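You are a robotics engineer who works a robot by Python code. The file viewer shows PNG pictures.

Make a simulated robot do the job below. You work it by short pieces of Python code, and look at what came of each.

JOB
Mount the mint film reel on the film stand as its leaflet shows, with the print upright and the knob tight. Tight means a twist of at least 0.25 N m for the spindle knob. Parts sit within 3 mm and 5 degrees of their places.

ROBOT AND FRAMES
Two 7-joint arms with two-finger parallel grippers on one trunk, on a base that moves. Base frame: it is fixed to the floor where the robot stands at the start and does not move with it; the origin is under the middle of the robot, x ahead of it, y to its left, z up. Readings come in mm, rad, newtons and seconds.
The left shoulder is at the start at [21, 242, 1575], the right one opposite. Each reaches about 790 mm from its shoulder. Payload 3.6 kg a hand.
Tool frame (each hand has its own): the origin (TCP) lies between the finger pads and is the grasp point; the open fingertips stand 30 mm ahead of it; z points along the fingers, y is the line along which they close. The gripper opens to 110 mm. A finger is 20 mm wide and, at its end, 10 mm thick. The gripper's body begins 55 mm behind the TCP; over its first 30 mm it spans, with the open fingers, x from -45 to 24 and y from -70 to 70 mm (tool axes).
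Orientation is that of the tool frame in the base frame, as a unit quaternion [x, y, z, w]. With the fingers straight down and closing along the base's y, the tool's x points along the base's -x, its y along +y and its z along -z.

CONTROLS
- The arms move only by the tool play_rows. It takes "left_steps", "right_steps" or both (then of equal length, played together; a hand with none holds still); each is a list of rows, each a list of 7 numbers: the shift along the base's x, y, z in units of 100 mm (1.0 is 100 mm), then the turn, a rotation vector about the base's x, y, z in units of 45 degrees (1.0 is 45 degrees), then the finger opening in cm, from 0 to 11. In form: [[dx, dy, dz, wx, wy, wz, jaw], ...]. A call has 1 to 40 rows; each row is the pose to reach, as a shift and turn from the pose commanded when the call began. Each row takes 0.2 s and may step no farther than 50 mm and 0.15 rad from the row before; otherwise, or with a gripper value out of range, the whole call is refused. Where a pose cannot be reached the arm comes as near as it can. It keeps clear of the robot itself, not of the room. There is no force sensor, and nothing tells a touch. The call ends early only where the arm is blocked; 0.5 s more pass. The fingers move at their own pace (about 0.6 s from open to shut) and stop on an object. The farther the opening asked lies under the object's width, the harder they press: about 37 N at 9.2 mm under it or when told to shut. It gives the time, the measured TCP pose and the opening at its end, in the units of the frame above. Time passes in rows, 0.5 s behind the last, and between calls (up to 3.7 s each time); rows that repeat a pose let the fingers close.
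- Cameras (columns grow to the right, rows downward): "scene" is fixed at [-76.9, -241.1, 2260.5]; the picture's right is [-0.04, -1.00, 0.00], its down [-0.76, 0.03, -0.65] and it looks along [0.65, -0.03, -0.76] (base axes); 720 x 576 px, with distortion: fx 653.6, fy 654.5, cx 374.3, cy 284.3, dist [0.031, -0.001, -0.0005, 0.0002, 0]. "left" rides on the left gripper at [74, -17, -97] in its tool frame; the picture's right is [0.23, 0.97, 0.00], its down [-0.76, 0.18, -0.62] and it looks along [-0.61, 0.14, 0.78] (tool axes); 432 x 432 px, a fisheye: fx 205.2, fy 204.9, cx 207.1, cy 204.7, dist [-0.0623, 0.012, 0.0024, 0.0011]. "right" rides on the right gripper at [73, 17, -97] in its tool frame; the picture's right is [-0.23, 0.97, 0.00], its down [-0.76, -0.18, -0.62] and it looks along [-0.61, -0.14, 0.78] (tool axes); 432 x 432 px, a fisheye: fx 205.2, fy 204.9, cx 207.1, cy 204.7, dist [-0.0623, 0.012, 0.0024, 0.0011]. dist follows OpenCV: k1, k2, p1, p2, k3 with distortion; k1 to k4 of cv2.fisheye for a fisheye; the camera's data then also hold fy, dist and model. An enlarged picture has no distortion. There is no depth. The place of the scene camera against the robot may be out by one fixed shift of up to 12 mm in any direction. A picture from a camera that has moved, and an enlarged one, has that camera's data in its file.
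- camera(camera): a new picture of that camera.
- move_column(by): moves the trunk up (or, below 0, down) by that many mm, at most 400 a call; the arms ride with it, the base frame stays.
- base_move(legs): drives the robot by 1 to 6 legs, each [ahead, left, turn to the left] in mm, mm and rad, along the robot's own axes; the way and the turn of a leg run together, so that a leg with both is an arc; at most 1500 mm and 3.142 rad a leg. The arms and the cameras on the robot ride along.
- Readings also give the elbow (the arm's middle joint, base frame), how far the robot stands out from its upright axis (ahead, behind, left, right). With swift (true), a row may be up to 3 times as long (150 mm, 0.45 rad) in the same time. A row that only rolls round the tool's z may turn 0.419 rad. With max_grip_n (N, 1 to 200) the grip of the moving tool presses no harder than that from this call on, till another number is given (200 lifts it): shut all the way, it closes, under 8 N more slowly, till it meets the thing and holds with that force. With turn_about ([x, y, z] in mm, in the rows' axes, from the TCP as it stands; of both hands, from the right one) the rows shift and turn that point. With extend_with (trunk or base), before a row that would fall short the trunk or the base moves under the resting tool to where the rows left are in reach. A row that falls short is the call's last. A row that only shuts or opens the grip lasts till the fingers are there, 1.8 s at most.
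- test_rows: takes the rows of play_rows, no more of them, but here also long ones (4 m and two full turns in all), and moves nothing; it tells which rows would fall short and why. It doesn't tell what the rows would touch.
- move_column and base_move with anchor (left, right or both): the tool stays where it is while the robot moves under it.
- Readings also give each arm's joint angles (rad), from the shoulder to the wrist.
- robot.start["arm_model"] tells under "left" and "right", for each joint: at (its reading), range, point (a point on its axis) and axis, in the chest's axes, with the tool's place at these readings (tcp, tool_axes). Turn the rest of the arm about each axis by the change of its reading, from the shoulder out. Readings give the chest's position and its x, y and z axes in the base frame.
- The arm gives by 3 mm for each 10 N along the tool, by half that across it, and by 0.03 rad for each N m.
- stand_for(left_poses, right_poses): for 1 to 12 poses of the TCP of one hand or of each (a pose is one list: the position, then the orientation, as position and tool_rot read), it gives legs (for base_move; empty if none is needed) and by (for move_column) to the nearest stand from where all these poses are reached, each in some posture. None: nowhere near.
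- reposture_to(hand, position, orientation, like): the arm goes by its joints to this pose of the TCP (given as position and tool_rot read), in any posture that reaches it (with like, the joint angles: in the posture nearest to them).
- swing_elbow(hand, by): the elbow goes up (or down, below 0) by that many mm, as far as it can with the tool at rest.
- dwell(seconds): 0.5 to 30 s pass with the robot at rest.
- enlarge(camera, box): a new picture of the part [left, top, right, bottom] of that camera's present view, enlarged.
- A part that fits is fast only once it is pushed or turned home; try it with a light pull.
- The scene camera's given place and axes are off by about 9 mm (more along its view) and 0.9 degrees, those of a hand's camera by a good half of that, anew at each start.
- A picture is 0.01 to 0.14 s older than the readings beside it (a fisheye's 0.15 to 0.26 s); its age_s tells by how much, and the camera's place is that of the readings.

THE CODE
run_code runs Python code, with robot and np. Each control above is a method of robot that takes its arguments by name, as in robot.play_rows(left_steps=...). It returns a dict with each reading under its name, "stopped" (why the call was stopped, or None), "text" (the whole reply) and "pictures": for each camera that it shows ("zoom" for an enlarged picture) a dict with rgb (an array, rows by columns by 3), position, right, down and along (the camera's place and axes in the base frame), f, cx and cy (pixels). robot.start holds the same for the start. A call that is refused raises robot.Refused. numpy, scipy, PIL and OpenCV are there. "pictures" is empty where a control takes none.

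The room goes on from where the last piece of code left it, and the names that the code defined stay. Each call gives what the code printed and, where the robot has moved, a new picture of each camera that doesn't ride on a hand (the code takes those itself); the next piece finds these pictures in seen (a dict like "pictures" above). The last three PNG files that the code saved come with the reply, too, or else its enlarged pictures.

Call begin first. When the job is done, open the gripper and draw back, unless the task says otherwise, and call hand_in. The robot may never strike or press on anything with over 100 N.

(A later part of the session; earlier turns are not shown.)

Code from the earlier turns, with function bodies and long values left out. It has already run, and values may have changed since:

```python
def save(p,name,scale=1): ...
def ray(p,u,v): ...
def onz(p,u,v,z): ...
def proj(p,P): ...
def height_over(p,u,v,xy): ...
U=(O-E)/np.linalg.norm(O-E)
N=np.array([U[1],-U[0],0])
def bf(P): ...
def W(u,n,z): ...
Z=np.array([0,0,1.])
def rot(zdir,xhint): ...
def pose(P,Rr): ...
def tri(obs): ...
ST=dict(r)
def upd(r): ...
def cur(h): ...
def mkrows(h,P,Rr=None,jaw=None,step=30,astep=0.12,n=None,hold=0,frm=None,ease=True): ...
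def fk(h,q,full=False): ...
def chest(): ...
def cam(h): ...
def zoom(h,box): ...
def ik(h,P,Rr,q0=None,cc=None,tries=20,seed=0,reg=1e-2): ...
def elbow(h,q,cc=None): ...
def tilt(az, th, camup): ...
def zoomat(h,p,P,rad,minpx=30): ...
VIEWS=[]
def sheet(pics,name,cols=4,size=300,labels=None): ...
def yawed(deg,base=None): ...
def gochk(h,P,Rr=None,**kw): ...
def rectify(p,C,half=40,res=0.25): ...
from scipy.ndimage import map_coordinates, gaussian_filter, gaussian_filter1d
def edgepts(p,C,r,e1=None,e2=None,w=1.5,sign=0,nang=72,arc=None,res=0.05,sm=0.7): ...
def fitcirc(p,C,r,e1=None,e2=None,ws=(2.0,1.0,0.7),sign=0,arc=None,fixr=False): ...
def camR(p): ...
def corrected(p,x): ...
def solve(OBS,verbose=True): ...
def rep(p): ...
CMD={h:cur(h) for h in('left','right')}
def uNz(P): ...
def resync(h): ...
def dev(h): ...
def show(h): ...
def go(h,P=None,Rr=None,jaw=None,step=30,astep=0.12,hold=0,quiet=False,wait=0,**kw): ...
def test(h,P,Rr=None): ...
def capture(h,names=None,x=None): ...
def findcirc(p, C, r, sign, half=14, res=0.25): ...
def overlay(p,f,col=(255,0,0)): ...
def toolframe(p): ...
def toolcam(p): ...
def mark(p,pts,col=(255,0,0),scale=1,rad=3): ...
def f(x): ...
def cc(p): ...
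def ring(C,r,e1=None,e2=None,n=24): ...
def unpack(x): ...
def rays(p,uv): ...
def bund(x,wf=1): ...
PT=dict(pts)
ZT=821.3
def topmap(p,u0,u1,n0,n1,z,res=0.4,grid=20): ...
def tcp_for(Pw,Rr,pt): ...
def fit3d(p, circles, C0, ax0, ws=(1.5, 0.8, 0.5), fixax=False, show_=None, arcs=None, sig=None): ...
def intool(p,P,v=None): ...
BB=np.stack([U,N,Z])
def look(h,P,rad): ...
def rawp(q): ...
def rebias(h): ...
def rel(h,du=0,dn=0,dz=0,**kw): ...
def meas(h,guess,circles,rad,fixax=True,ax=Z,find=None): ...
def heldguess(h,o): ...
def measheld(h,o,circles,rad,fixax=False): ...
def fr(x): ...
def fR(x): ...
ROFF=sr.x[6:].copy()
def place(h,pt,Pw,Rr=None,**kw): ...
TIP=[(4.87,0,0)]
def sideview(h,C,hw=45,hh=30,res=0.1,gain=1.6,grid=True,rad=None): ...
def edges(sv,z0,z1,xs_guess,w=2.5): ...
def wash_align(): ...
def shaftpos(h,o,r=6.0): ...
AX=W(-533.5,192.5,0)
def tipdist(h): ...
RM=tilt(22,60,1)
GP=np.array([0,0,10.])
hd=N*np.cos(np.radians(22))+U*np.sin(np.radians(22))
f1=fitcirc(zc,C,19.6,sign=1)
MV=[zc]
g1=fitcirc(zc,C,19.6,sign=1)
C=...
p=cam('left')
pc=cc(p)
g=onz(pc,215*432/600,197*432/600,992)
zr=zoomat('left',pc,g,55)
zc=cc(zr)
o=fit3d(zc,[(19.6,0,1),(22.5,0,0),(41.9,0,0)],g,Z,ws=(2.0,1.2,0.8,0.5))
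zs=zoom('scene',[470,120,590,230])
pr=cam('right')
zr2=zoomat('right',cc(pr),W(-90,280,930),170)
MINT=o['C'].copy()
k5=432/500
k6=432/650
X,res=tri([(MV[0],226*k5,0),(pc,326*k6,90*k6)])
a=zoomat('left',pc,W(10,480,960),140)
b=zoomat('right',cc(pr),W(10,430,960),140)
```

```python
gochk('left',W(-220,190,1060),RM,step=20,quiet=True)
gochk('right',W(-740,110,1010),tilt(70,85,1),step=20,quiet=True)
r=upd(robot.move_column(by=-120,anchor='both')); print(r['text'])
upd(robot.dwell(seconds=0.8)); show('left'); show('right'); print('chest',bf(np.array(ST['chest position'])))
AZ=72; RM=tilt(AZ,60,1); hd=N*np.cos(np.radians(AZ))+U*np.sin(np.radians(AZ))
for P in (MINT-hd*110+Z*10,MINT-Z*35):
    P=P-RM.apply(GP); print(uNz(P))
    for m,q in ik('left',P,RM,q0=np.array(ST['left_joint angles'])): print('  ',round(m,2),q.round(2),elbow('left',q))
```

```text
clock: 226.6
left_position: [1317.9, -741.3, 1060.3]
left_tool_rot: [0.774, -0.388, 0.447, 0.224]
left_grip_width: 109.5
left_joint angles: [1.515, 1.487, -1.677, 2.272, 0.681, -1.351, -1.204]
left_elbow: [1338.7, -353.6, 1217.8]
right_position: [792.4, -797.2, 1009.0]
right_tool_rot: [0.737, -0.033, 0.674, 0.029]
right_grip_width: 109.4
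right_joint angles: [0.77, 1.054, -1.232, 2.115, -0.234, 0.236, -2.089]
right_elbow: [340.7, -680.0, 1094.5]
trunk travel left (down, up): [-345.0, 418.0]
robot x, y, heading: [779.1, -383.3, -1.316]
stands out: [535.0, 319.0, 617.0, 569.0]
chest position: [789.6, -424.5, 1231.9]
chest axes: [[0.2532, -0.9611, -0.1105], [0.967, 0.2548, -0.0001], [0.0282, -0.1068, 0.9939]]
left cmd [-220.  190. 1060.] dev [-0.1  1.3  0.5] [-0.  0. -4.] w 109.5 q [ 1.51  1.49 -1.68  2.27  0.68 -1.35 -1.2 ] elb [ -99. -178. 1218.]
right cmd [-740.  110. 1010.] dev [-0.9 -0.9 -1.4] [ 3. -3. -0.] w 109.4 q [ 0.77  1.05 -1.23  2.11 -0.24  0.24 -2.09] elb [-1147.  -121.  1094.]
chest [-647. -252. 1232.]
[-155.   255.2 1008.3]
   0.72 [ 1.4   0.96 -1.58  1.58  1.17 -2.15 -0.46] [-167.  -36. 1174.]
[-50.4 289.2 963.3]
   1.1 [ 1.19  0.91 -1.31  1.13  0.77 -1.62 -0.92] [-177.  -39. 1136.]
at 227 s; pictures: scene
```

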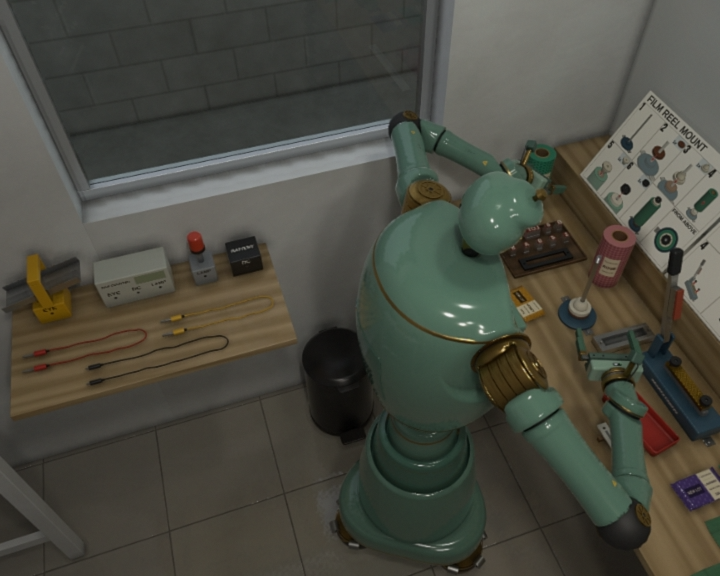

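```python
place('left',GP,MINT-hd*105+Z*20,RM,step=15,astep=0.08,wait=1.2)
REEL=[(19.45,0,1),(22.3,0,0),(41.7,0,0)]
def measreel(g,half=14):
    p=cam('left'); zr=zoomat('left',cc(p),g,55); zc=cc(zr)
    C,sc=findcirc(zc,g,19.5,1,half=half); o=fit3d(zc,REEL,C,Z,ws=(2.0,1.2,0.8,0.5),fixax=True); o['p']=p; o['zr']=zr; o['tool'],o['tax']=intool(zr,o['C'],o['ax'])
    o['rel']=BB@toolframe(zr)[1]@(o['tool']-GP)
    print('reel at',uNz(o['C']),o['n'],'/',o['of'],round(o['rms'],3),'tool',o['tool'].round(1),'rel GP',o['rel'].round(1)); return o
o=measreel(MINT)
sheet([o['p'],o['ims'][0]],'s.png',cols=2,size=650)
```

```text
left cmd [-150.3  256.7 1018.3] dev [0.9 0.4 0. ] [-1. -0.  2.] w 109.5 q [ 1.46  0.97 -1.62  1.58  1.19 -2.13 -0.47] elb [-165.  -36. 1186.]
reel at [-45.9 291.6 992.2] 144 / 210 0.06 tool [ 33.8   0.7 107.4] rel GP [ 96.2  31.6 -19.4]
at 231 s; pictures: scene, s.png
```

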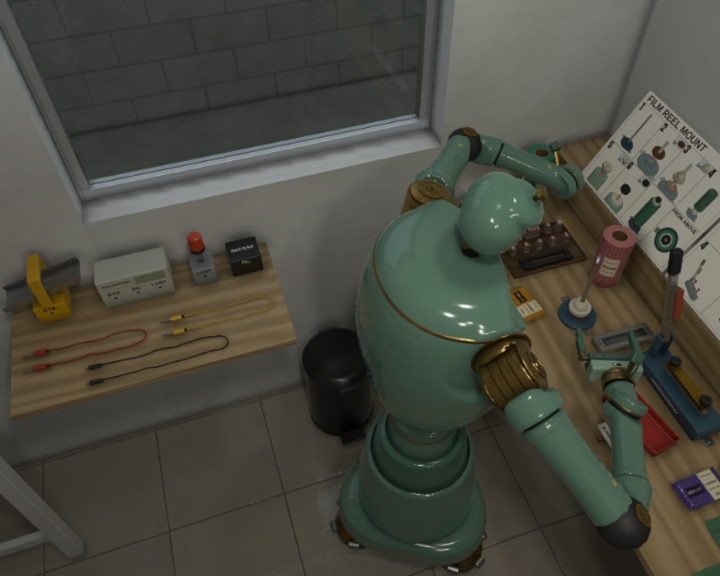

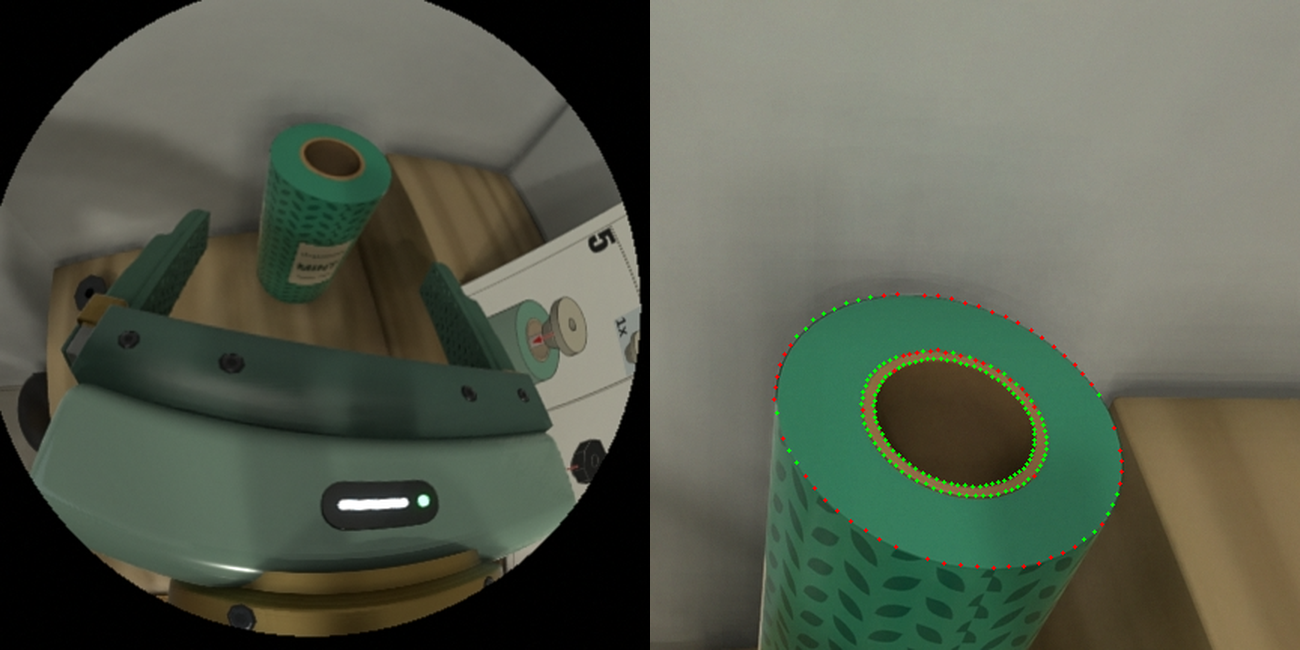

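```python
d=o['rel'].copy()
rel('left',d[0]*0.5,d[1]*0.5,d[2]-31,step=8,jaw=10.2,wait=1.0)
o=measreel(o['C'],8); pics=[o['p']]
assert o['n']>80 and abs(o['tool'][1])<3
d=o['rel'].copy()
rel('left',d[0],d[1],d[2]-31,step=6,wait=1.0)
o=measreel(o['C'],8); pr=cam('right')
sheet(pics+[o['p'],o['ims'][0],zoomat('right',cc(pr),W(-90,280,960),170)],'s.png',cols=2,size=600)
```

```text
left cmd [-102.2  272.5  967.9] dev [0.8 0.9 0.5] [1. 1. 3.] w 101.6 q [ 1.39  0.94 -1.66  1.34  1.   -1.8  -0.64] elb [-174.  -33. 1166.]
reel at [-43.7 291.3 992. ] 155 / 201 0.058 tool [51.3 -0.5 39.9] rel GP [49.2 15.2 29.5]
left cmd [-52.9 287.8 966.4] dev [-0.2  1.  -1.2] [1. 0. 3.] w 101.6 q [ 1.42  0.93 -1.71  1.15  0.94 -1.58 -0.8 ] elb [-172.  -28. 1171.]
reel at [-44.  291.5 992.2] 132 / 208 0.054 tool [27.7  1.  -4. ] rel GP [ 1.3  1.6 31. ]
at 237 s; pictures: scene, s.png
```

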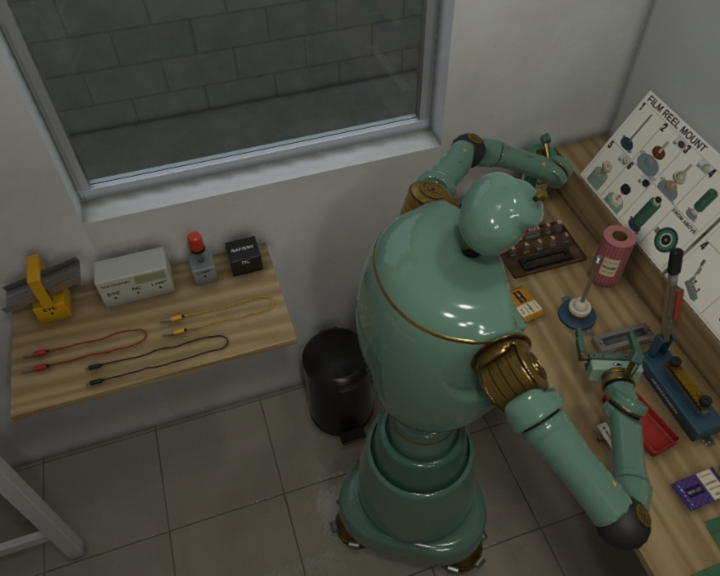

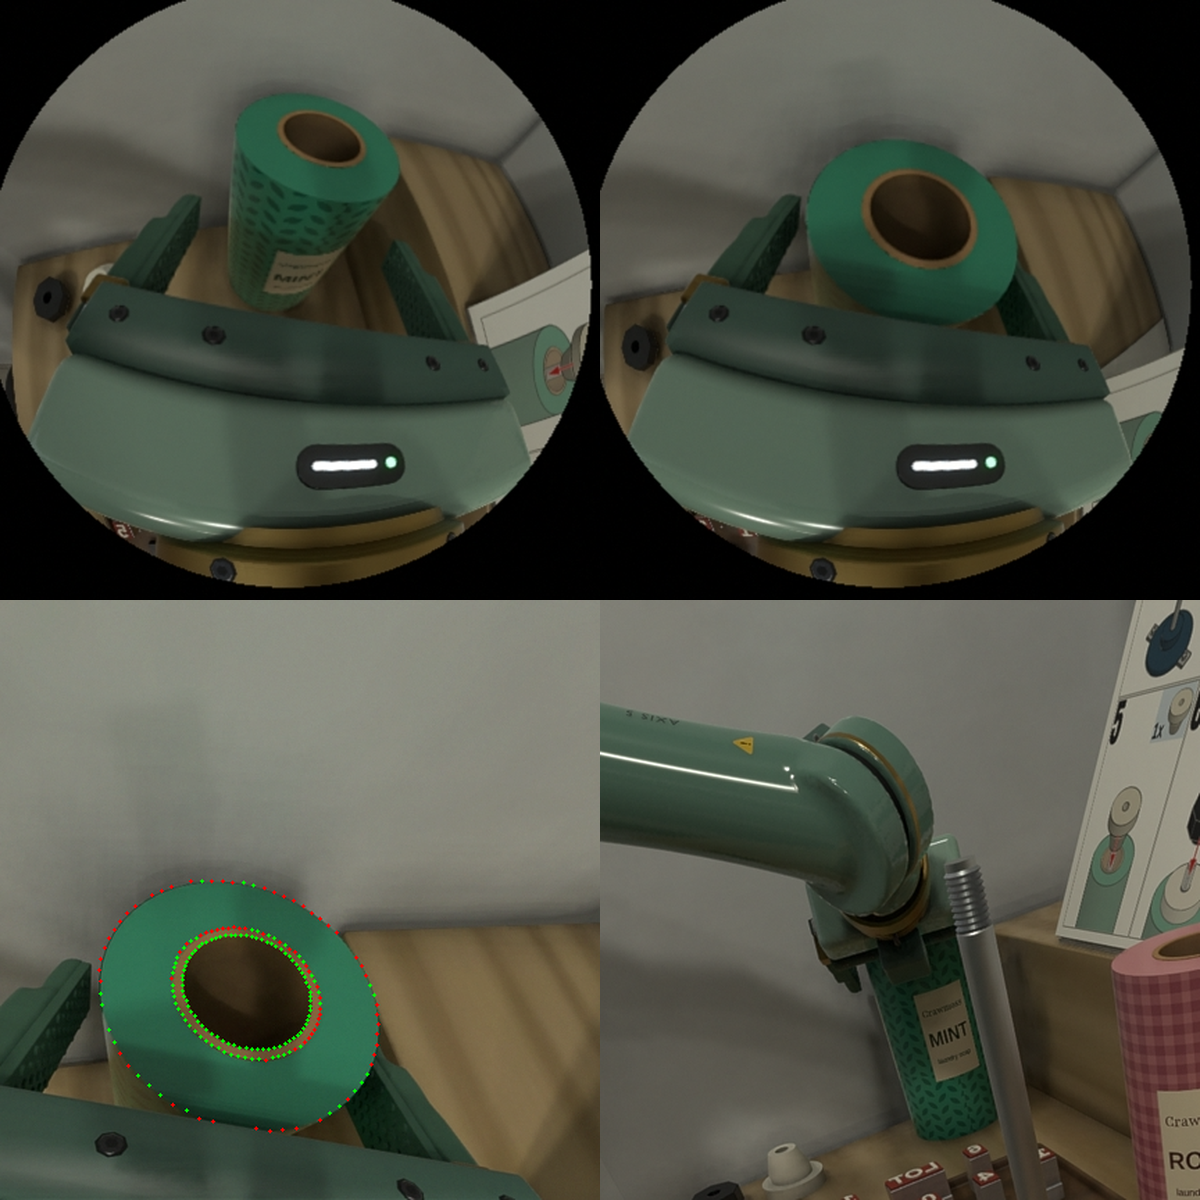

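```python
rel('left',0.6,1.4,0,quiet=True)
go('left',jaw=0,hold=7,max_grip_n=45,wait=0.6)
o=measreel(o['C'],6)
rel('left',-5,-1,22,step=4,wait=1.2)
orl=measheld('left',o,REEL,55); pr=cam('right')
sheet([orl['p'],orl['ims'][0],zoomat('right',cc(pr),W(-90,280,940),170)],'s.png',cols=3,size=500)
```

```text
left cmd [-52.3 289.2 966.4] dev [-0.6  1.3 -1. ] [ 3. -1.  4.] w 85.1 q [ 1.42  0.92 -1.71  1.14  0.94 -1.57 -0.8 ] elb [-179.  -27. 1170.]
reel at [-43.  290.3 992.4] 152 / 202 0.055 tool [27.7 -1.  -5. ] rel GP [ 1.1 -0.6 31.5]
left cmd [-57.3 288.2 988.4] dev [ 0.7 -0.9  1. ] [ 6. -3.  5.] w 85.1 q [ 1.45  0.95 -1.68  1.21  0.97 -1.65 -0.81] elb [-169.  -32. 1177.]
held: tool [27.82 -1.01 -5.08] [ 8.682e-01 -1.000e-04 -4.962e-01] world ax [0.0077 0.0065 1.    ] 164 / 207 0.06 at [ -48.7  288.5 1015.9]
at 244 s; pictures: scene, s.png
```

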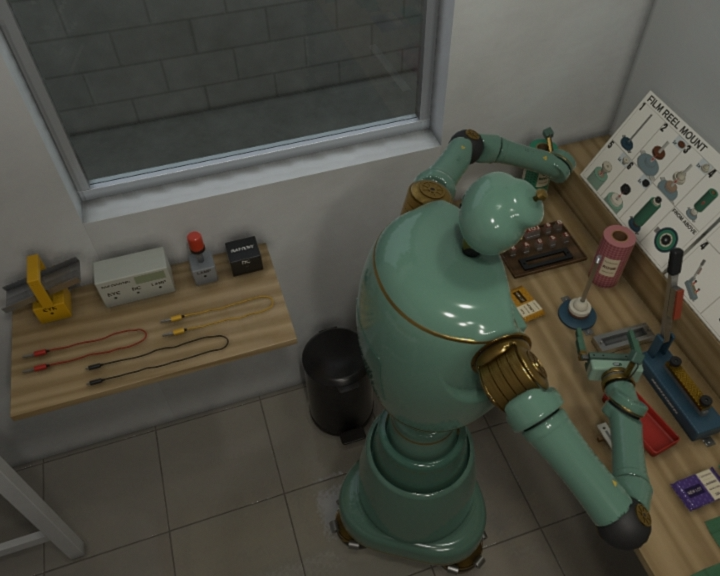

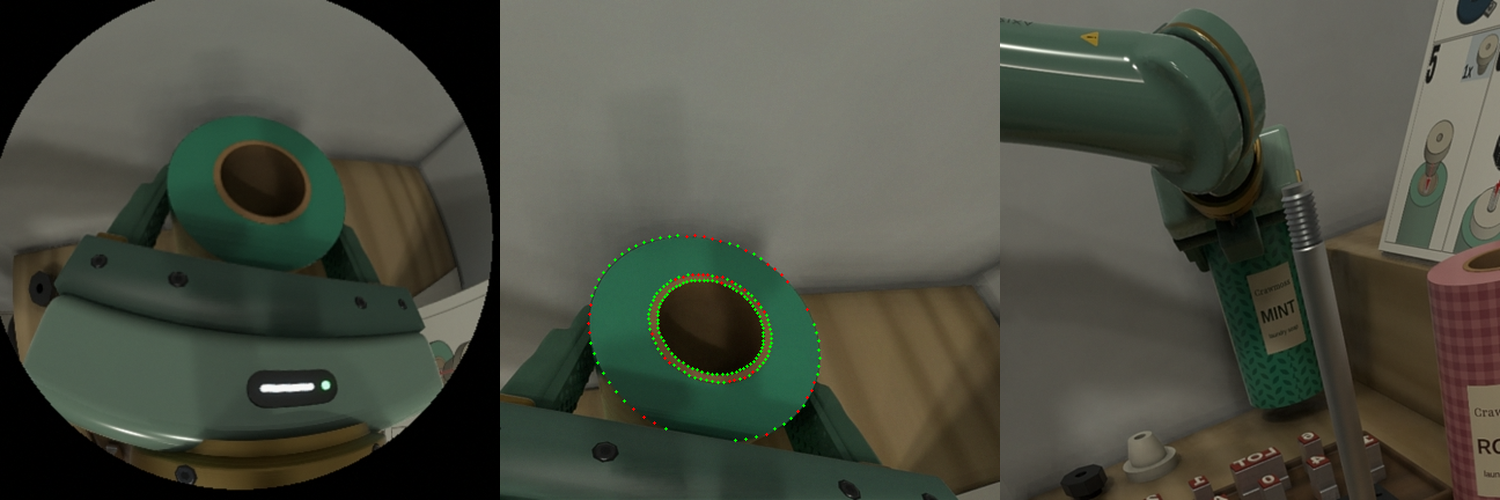

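```python
rel('left',-30,-8,70,step=12,quiet=True)
gochk('left',W(-200,230,1090),tilt(45,60,1),step=15,astep=0.07,quiet=True)
gochk('left',W(-350,175,1100),tilt(-10,60,1),step=15,astep=0.07,wait=1.0)
o2=measheld('left',orl,REEL,55)
r=upd(robot.move_column(by=160,anchor='right')); upd(robot.dwell(seconds=1)); print(r['text'])
resync('left'); show('left'); show('right')
o2=measheld('left',orl,REEL,55); pr=cam('right')
sheet([o2['p'],pr],'s.png',cols=2,size=600)
```

```text
left cmd [-350.  175. 1100.] dev [0.4 0.6 0.1] [0. 2. 6.] w 85.1 q [ 1.55  1.47 -1.57  2.45  0.79 -1.04 -1.66] elb [ -97. -171. 1219.]
held: tool [27.84 -0.96 -5.09] [ 0.8707 -0.0067 -0.4917] world ax [0.0043 0.0065 1.    ] 135 / 192 0.058 at [-350.8  184.1 1126.4]
clock: 255.1
left_position: [1187.7, -758.9, 1259.3]
left_tool_rot: [0.64, -0.584, 0.37, 0.336]
left_grip_width: 85.1
left_joint angles: [1.065, 1.375, -1.133, 2.339, 0.845, -1.061, -1.765]
left_elbow: [1330.3, -352.9, 1358.1]
right_position: [793.2, -798.3, 1009.4]
right_tool_rot: [0.738, -0.033, 0.673, 0.029]
right_grip_width: 109.4
right_joint angles: [0.471, 0.737, -1.168, 1.504, -0.333, 0.646, -2.482]
right_elbow: [398.4, -637.5, 1170.2]
trunk travel left (down, up): [-505.0, 258.0]
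robot x, y, heading: [779.1, -383.3, -1.316]
stands out: [506.0, 319.0, 612.0, 507.0]
chest position: [782.3, -395.7, 1390.0]
chest axes: [[0.2547, -0.9666, -0.0273], [0.967, 0.2548, -0.0003], [0.0073, -0.0264, 0.9996]]
left cmd [-349.3  174.3 1259.6] dev [0. 0. 0.] [0. 0. 0.] w 85.1 q [ 1.06  1.38 -1.13  2.34  0.84 -1.06 -1.76] elb [-107. -181. 1358.]
right cmd [-740.  110. 1010.] dev [-0.6  0.4 -0.3] [ 2. -4.  1.] w 109.4 q [ 0.47  0.74 -1.17  1.51 -0.33  0.64 -2.48] elb [-1082.  -150.  1169.]
held: tool [27.86 -0.97 -5.13] [ 0.8713 -0.0061 -0.4907] world ax [0.0031 0.0084 0.9999] 133 / 199 0.054 at [-349.9  185.2 1287.9]
at 256 s; pictures: scene, s.png
```

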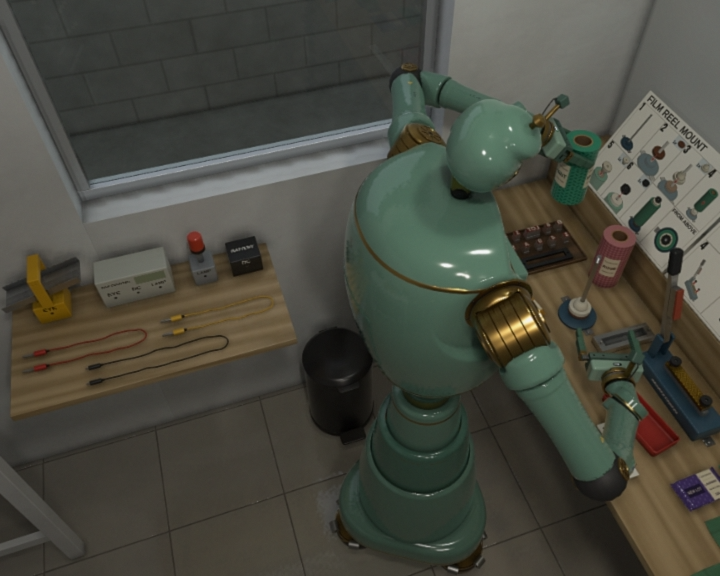

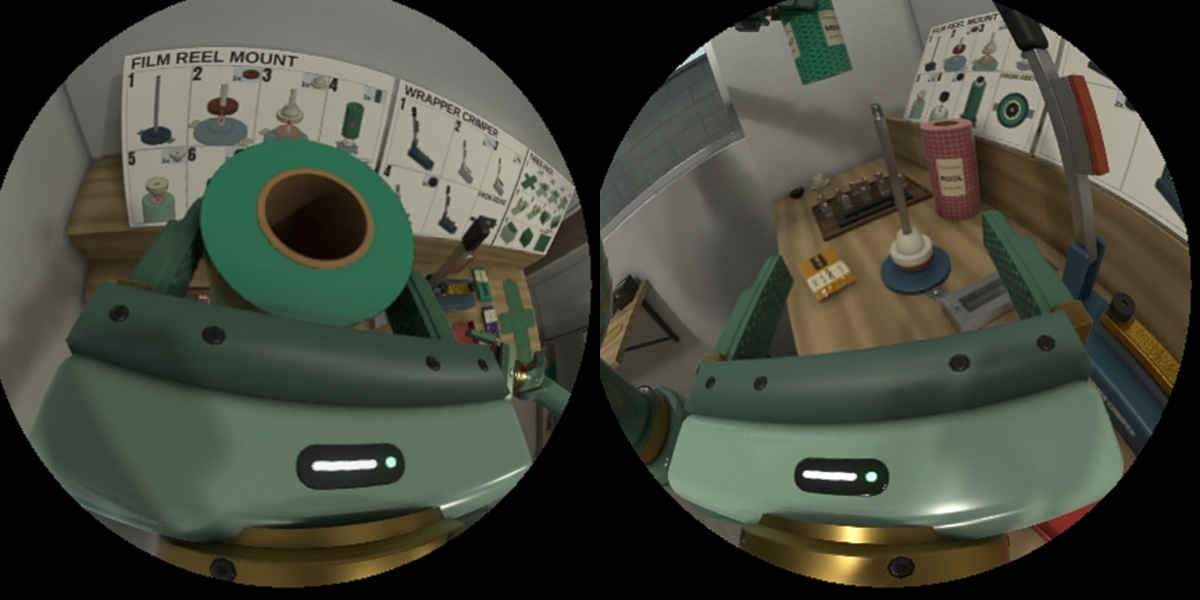

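```python
RM2=tilt(-10,60,1)
gochk('right',W(-720,140,1000),tilt(80,90,1),step=20,quiet=True)
place('left',orl['tool'],W(-533.5,192.8,1275),RM2,step=15,quiet=True)
place('left',orl['tool'],W(-533.5,192.8,1251),RM2,step=8,wait=1.2)
o2=measheld('left',orl,REEL,55)
sv=sideview('right',PT['tip']+ROFF+Z*30,hw=60,hh=75,res=0.18)
ss=sideview('scene',W(-542,208,1110),hw=70,hh=170,res=0.4,rad=170)
sheet([np.array(sv['im']),np.array(ss['im'])],'s.png',cols=2,size=850)
```

```text
left cmd [-532.8  183.3 1224.4] dev [-0.   1.2  0.2] [ 1.  3. -4.] w 85.1 q [ 1.07  0.71 -1.26  2.26  0.77 -1.73 -1.37] elb [-224.  -36. 1269.]
held: tool [27.84 -0.98 -5.11] [ 0.8716 -0.0059 -0.4902] world ax [0.0011 0.0135 0.9999] 138 / 197 0.055 at [-533.1  193.3 1252. ]
at 263 s; pictures: scene, s.png
```

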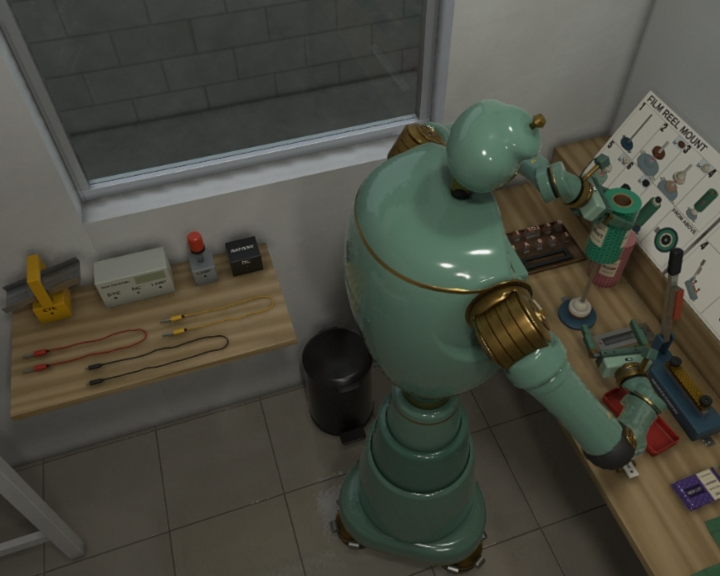

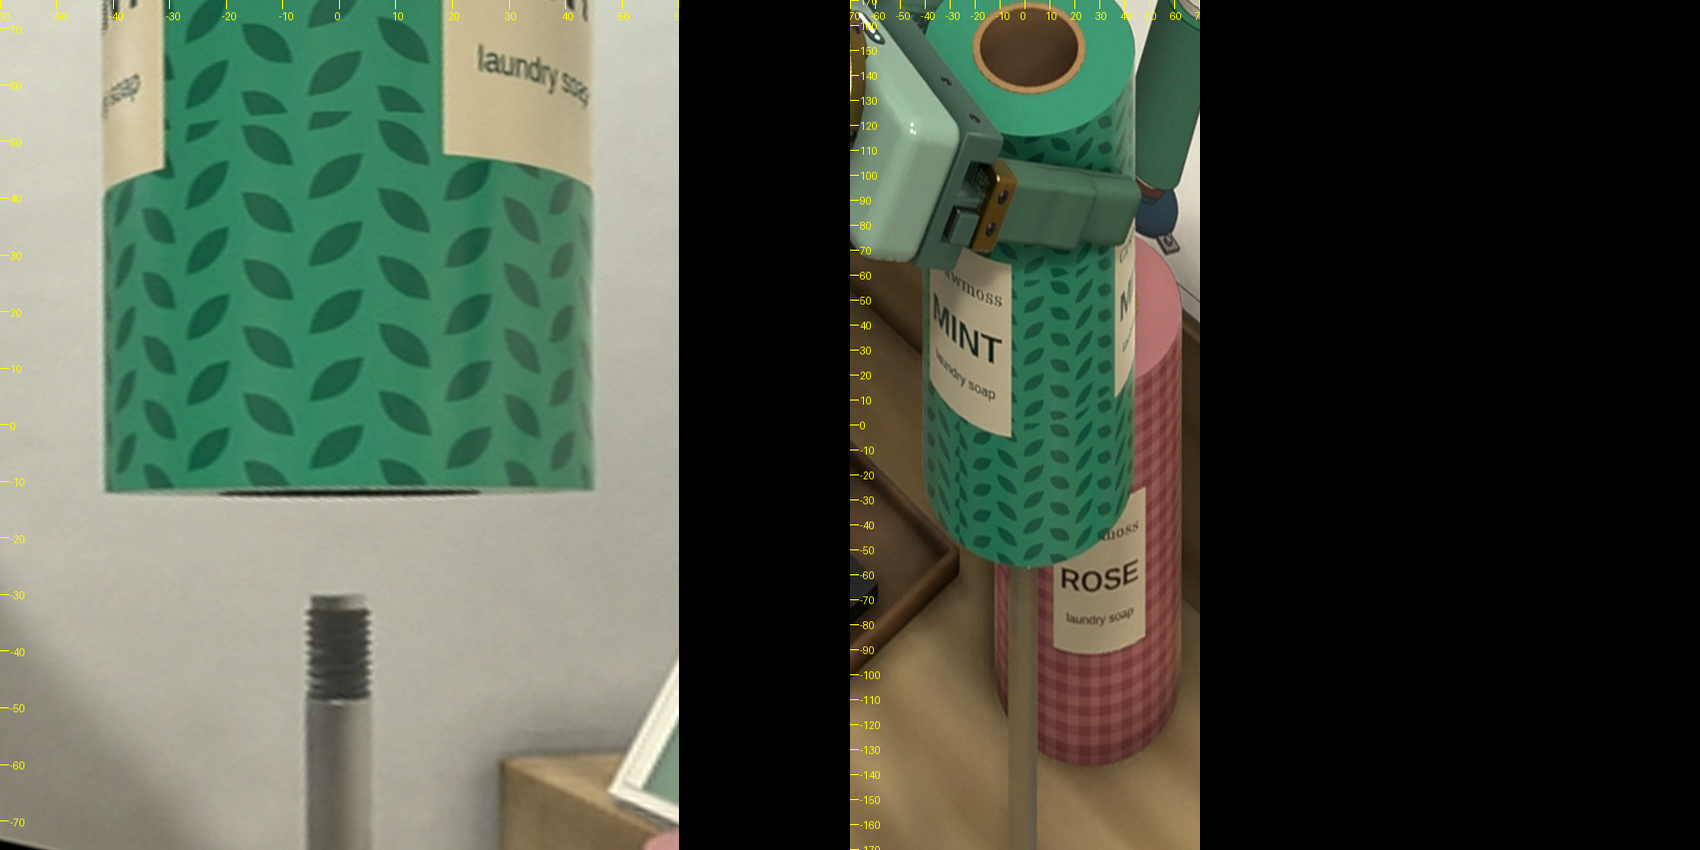

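```python
e1=edges(sv,-8,5,[-41.3,45]); e2=edges(sv,55,72,[-41.8,44.8]); es=edges(sv,-72,-52,[-5.8,5.9],1.2); et=edges(sv,-46,-34,[-5.4,5.4],1.2)
print('right',e1.round(2),e1.mean().round(2),e2.mean().round(2),'shaft',es.mean().round(2),et.mean().round(2))
f1=edges(ss,-15,10,[-41,43.5]); f2=edges(ss,147,155,[-18,21.5],1.8); fs=edges(ss,-168,-140,[-6.5,5.2],1.5)
print('scene',f1.round(2),f1.mean().round(2),f2.mean().round(2),fs.round(2),fs.mean().round(2))
A=np.array([(BB@sv['e'])[:2],(BB@ss['e'])[:2]]); need=np.linalg.solve(A,[es.mean()-e1.mean(),fs.mean()-f1.mean()]); print(need)
assert np.abs(need).max()<4
rel('left',need[0],need[1],-10,step=4,quiet=True)
rel('left',0,0,-90,step=6,quiet=True)
rel('left',0,0,-80,step=6,wait=1.0)
REEL=[(19.95,0,1),(22.9,0,0),(42.8,0,0)]
o2=measheld('left',orl,REEL,55)
sv=sideview('right',AX+ROFF+Z*960,hw=70,hh=130,res=0.3)
ss=sideview('scene',W(-542,208,960),hw=70,hh=150,res=0.35,rad=160)
sheet([np.array(sv['im']),np.array(ss['im'])],'s.png',cols=2,size=860)
```

```text
right [-41.62  44.66] 1.52 0.95 shaft -0.17 -0.21
scene [-41.2   43.47] 1.13 1.64 [-6.69  4.84] -0.93
[ 1.44433561 -1.46429899]
left cmd [-531.4  181.8 1044.4] dev [0.3 1.8 1.8] [ 1.  3. -2.] w 85.1 q [ 0.8   0.67 -1.48  1.94  0.15 -1.31 -1.3 ] elb [-235.  -77. 1202.]
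held: tool [26.72 -0.4  -2.41] [ 0.8704 -0.0132 -0.4921] world ax [0.0103 0.0121 0.9998] 138 / 190 0.061 at [-533.   193.5 1067.8]
at 272 s; pictures: scene, s.png
```

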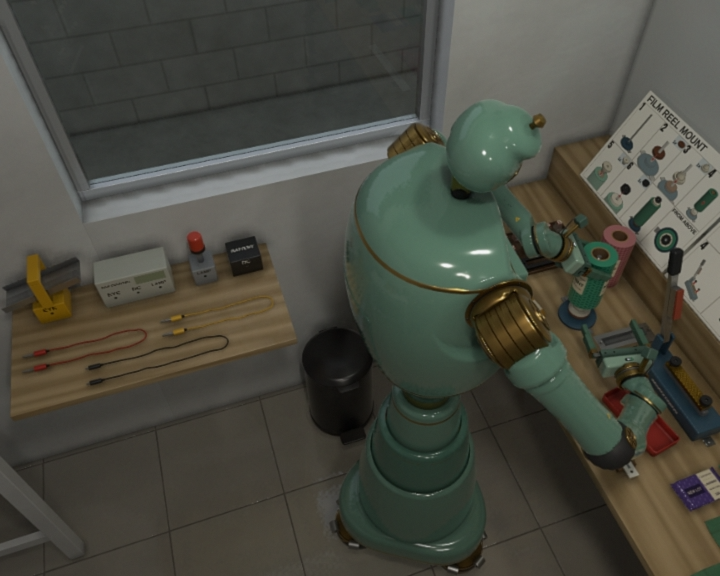

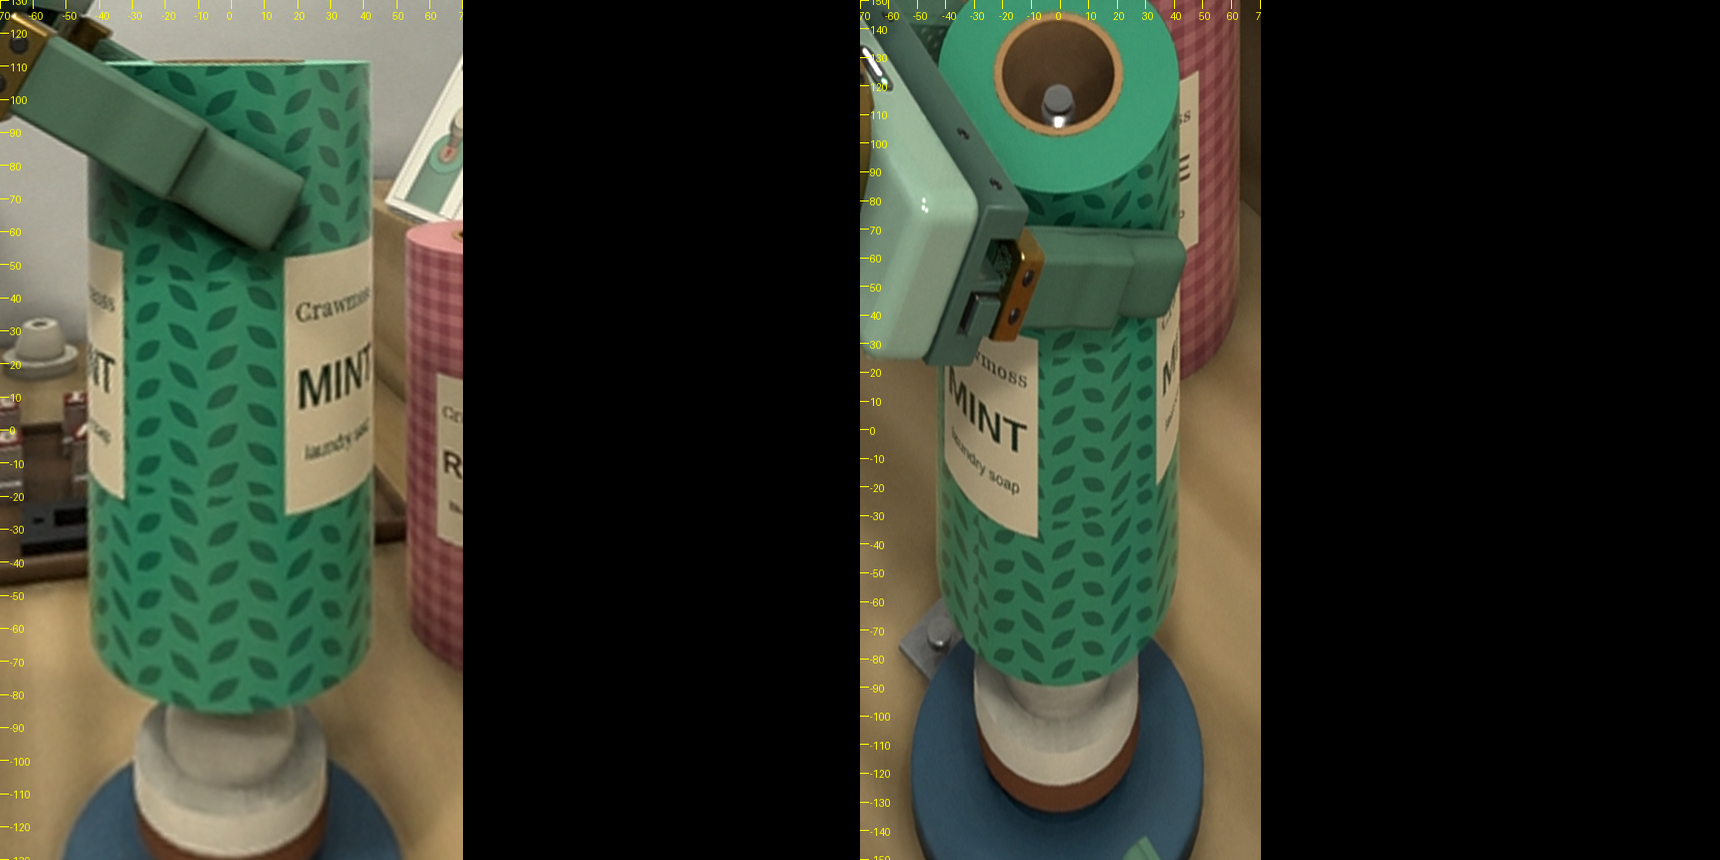

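```python
e1=edges(sv,-55,-40,[-43,43]); e2=edges(sv,60,105,[-43.5,42]); es=edges(sv,-110,-103,[-29,29],1.5)
print('right',e1.round(2),e1.mean().round(2),e2.round(2),'flange',es.round(2),es.mean().round(2))
f1=edges(ss,-45,-30,[-43,41.5]); f2=edges(ss,122,126,[-20,19.5],1.5); fs=edges(ss,-96,-86,[-30,27],1.5); ft=edges(ss,113,117,[-6,5],1.5)
print('scene',f1.round(2),f1.mean().round(2),'top',f2.mean().round(2),'tip',ft.mean().round(2),'flange',fs.round(2),fs.mean().round(2))
A=np.array([(BB@sv['e'])[:2],(BB@ss['e'])[:2]]); need=np.linalg.solve(A,[es.mean()-e1.mean(),fs.mean()-f1.mean()]); print(need)
assert np.abs(need).max()<2
rel('left',need[0]*0.7,need[1]*0.7,-22,step=4,wait=0.5); 
def reeltop():
    sv=sideview('right',PT['tip']+ROFF+Z*-15,hw=55,hh=35,res=0.14); return sv
rel('left',0,0,-10,step=2,wait=0.6); o2=measheld('left',o2,REEL,55); s1=reeltop()
rel('left',0,0,-4,step=1,wait=0.6); o2=measheld('left',o2,REEL,55); s2=reeltop()
sheet([np.array(s1['im']),np.array(s2['im']),o2['ims'][0],np.array(sideview('right',AX+ROFF+Z*855,hw=55,hh=50,res=0.2)['im'])],'s.png',cols=2,size=650)
```

```text
right [-43.48  42.13] -0.67 [-43.55  41.58] flange [-29.41  28.46] -0.47
scene [-43.62  41.16] -1.23 top -0.77 tip -0.77 flange [-30.2   27.16] -1.52
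[0.76625874 0.33679667]
left cmd [-530.9  182.  1022.4] dev [-2.   0.2  1. ] [ 2.  2. -3.] w 85.1 q [ 0.77  0.65 -1.5   1.87  0.08 -1.26 -1.28] elb [-242.  -81. 1196.]
left cmd [-530.9  182.  1012.4] dev [0.3 0.6 0.2] [ 4.  2. -3.] w 85.1 q [ 0.76  0.64 -1.5   1.84  0.05 -1.24 -1.27] elb [-244.  -83. 1191.]
held: tool [26.72 -0.43 -2.49] [ 0.8716 -0.0114 -0.4901] world ax [0.0066 0.0154 0.9998] 112 / 178 0.057 at [-532.9  194.3 1038.1]
left cmd [-530.9  182.  1008.4] dev [-0.7  1.5  2.5] [-3. -4. -5.] w 85.1 q [ 0.76  0.64 -1.51  1.83  0.03 -1.22 -1.26] elb [-244.  -82. 1189.]
held: tool [26.73 -0.43 -2.45] [ 0.87   -0.0137 -0.4929] world ax [0.0131 0.0096 0.9998] 116 / 177 0.059 at [-532.7  194.6 1033.3]
at 277 s; pictures: scene, s.png
```

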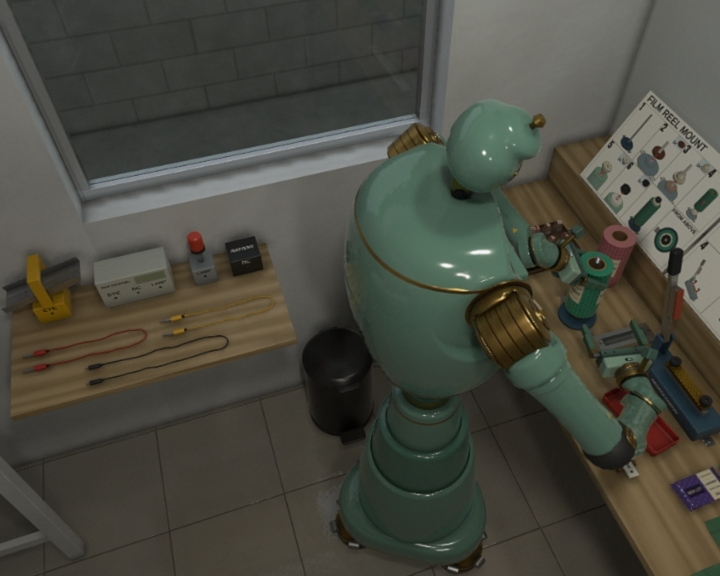

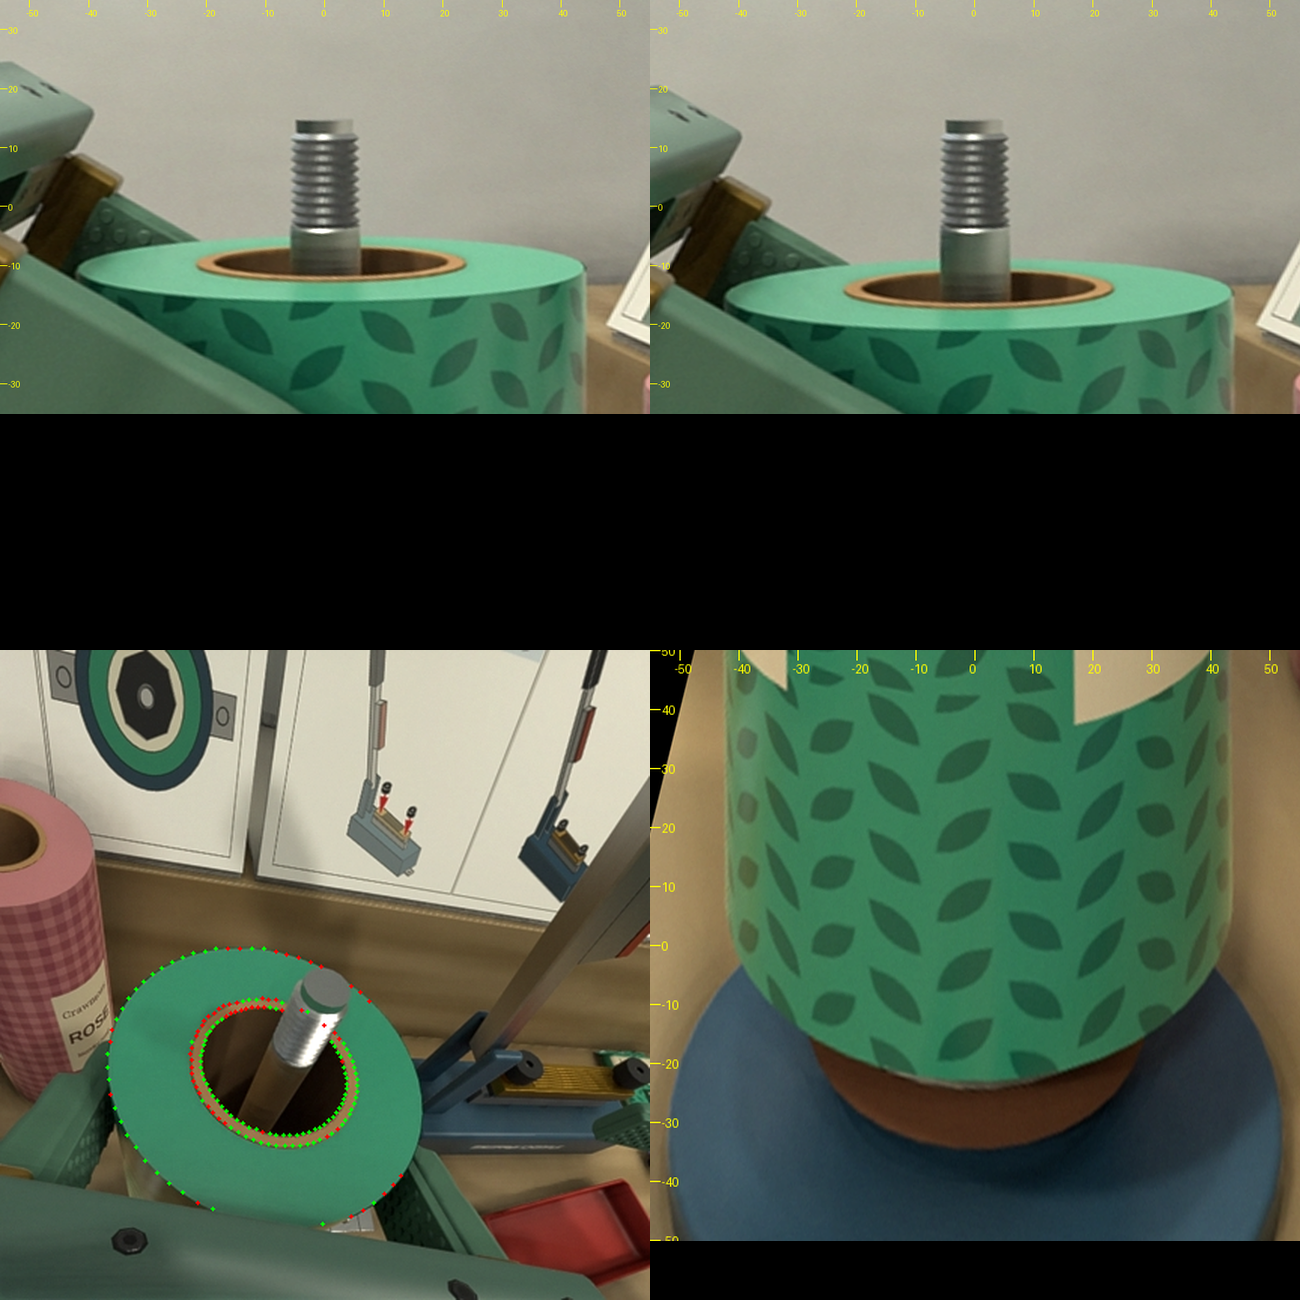

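```python
def zedges(sv,x0,x1,zg,w=2.0):
    m=(sv['xs']>=x0)&(sv['xs']<=x1); prof=gaussian_filter1d(sv['a'][:,m].mean(1),1.0,axis=0); g=np.linalg.norm(np.gradient(prof,axis=0),axis=1); out=[]
    for z in zg:
        k=np.where(np.abs(sv['zs']-z)<w)[0]; i=k[np.argmax(g[k])]
        dz=0.5*(g[i-1]-g[i+1])/(g[i-1]-2*g[i]+g[i+1]); out.append(sv['zs'][i]+dz*(sv['zs'][1]-sv['zs'][0]))
    return np.array(out)
def reelz(guess):
    s_=reeltop(); zt=zedges(s_,-3,3,[14.6],1.0)[0]; zb=zedges(s_,8,14,[guess],2.2)[0]; return s_,zt,zb
s_,zt,zb=reelz(-9.4); print(zt,zb)
for k in range(5):
    rel('left',0,-0.1,-1.2,step=1,wait=0.6,quiet=True); zprev=zb; s_,zt,zb=reelz(zb-0.6); print(round(zt,2),round(zb,2),dev('left'))
    if zprev-zb<0.3 and k>0: break
s_['im'].save('s.png')
```

```text
14.59486450496773 -11.259238274804755
14.61 -12.06 (array([-0.69170958,  1.53485784,  0.33014575]), array([-0.00211349, -0.00122018, -0.00080901]))
14.69 -12.03 (array([-0.54340693,  1.46750693,  1.43014575]), array([-0.00334905, -0.0012997 , -0.00399165]))
at 280 s; pictures: scene, s.png
```

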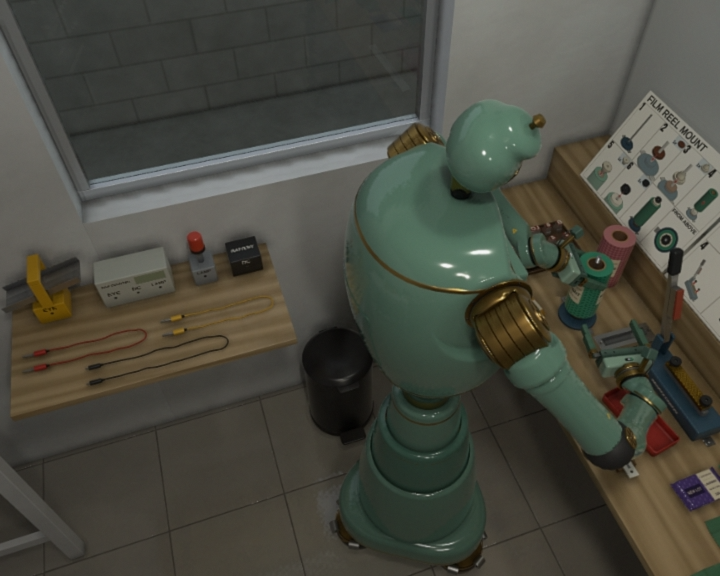

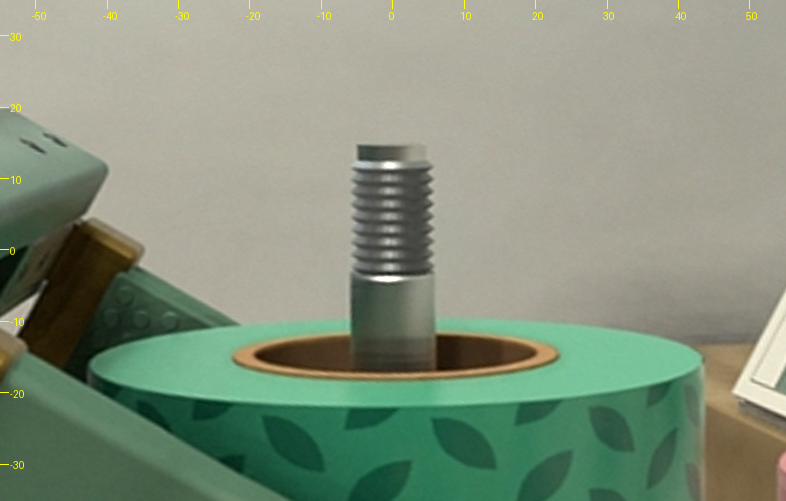

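```python
go('left',jaw=10.6,hold=4,wait=0.5,quiet=True)
hd=N*np.cos(np.radians(-10))+U*np.sin(np.radians(-10))
gochk('left',CMD['left'][0]-hd*80+Z*40,step=10,wait=0.8)
s_=reeltop()
p=cam('left'); zr=zoomat('left',cc(p),W(-533.5,192.8,1034),55); o=fit3d(cc(zr),REEL[:2],W(-533.5,192.8,1034),Z,fixax=True); print(uNz(o['C']),o['n'],o['of'])
ot=meas('left',PT['tip'],TIP,14,find=(4.87,0))
sv=sideview('right',AX+ROFF+Z*950,hw=70,hh=130,res=0.3)
sheet([np.array(s_['im']),o['ims'][0],np.array(sv['im'])],'s.png',cols=3,size=550)
```

```text
left cmd [-517.  103. 1046.] dev [-1.7  0.   1.1] [-3. -1. -4.] w 106.5 q [ 0.63  0.77 -1.48  2.17  0.04 -1.47 -1.23] elb [-209. -123. 1191.]
[-534.5  194.  1031. ] 99 130
at [-534.1  190.7 1062.1] ax [-0.  0.  1.] 70 / 70 0.036 tool [59.05 -0.54 68.08] [ 0.8661  0.0021 -0.4999] rel corner [-11.32  66.55  40.76]
at 285 s; pictures: scene, s.png
```

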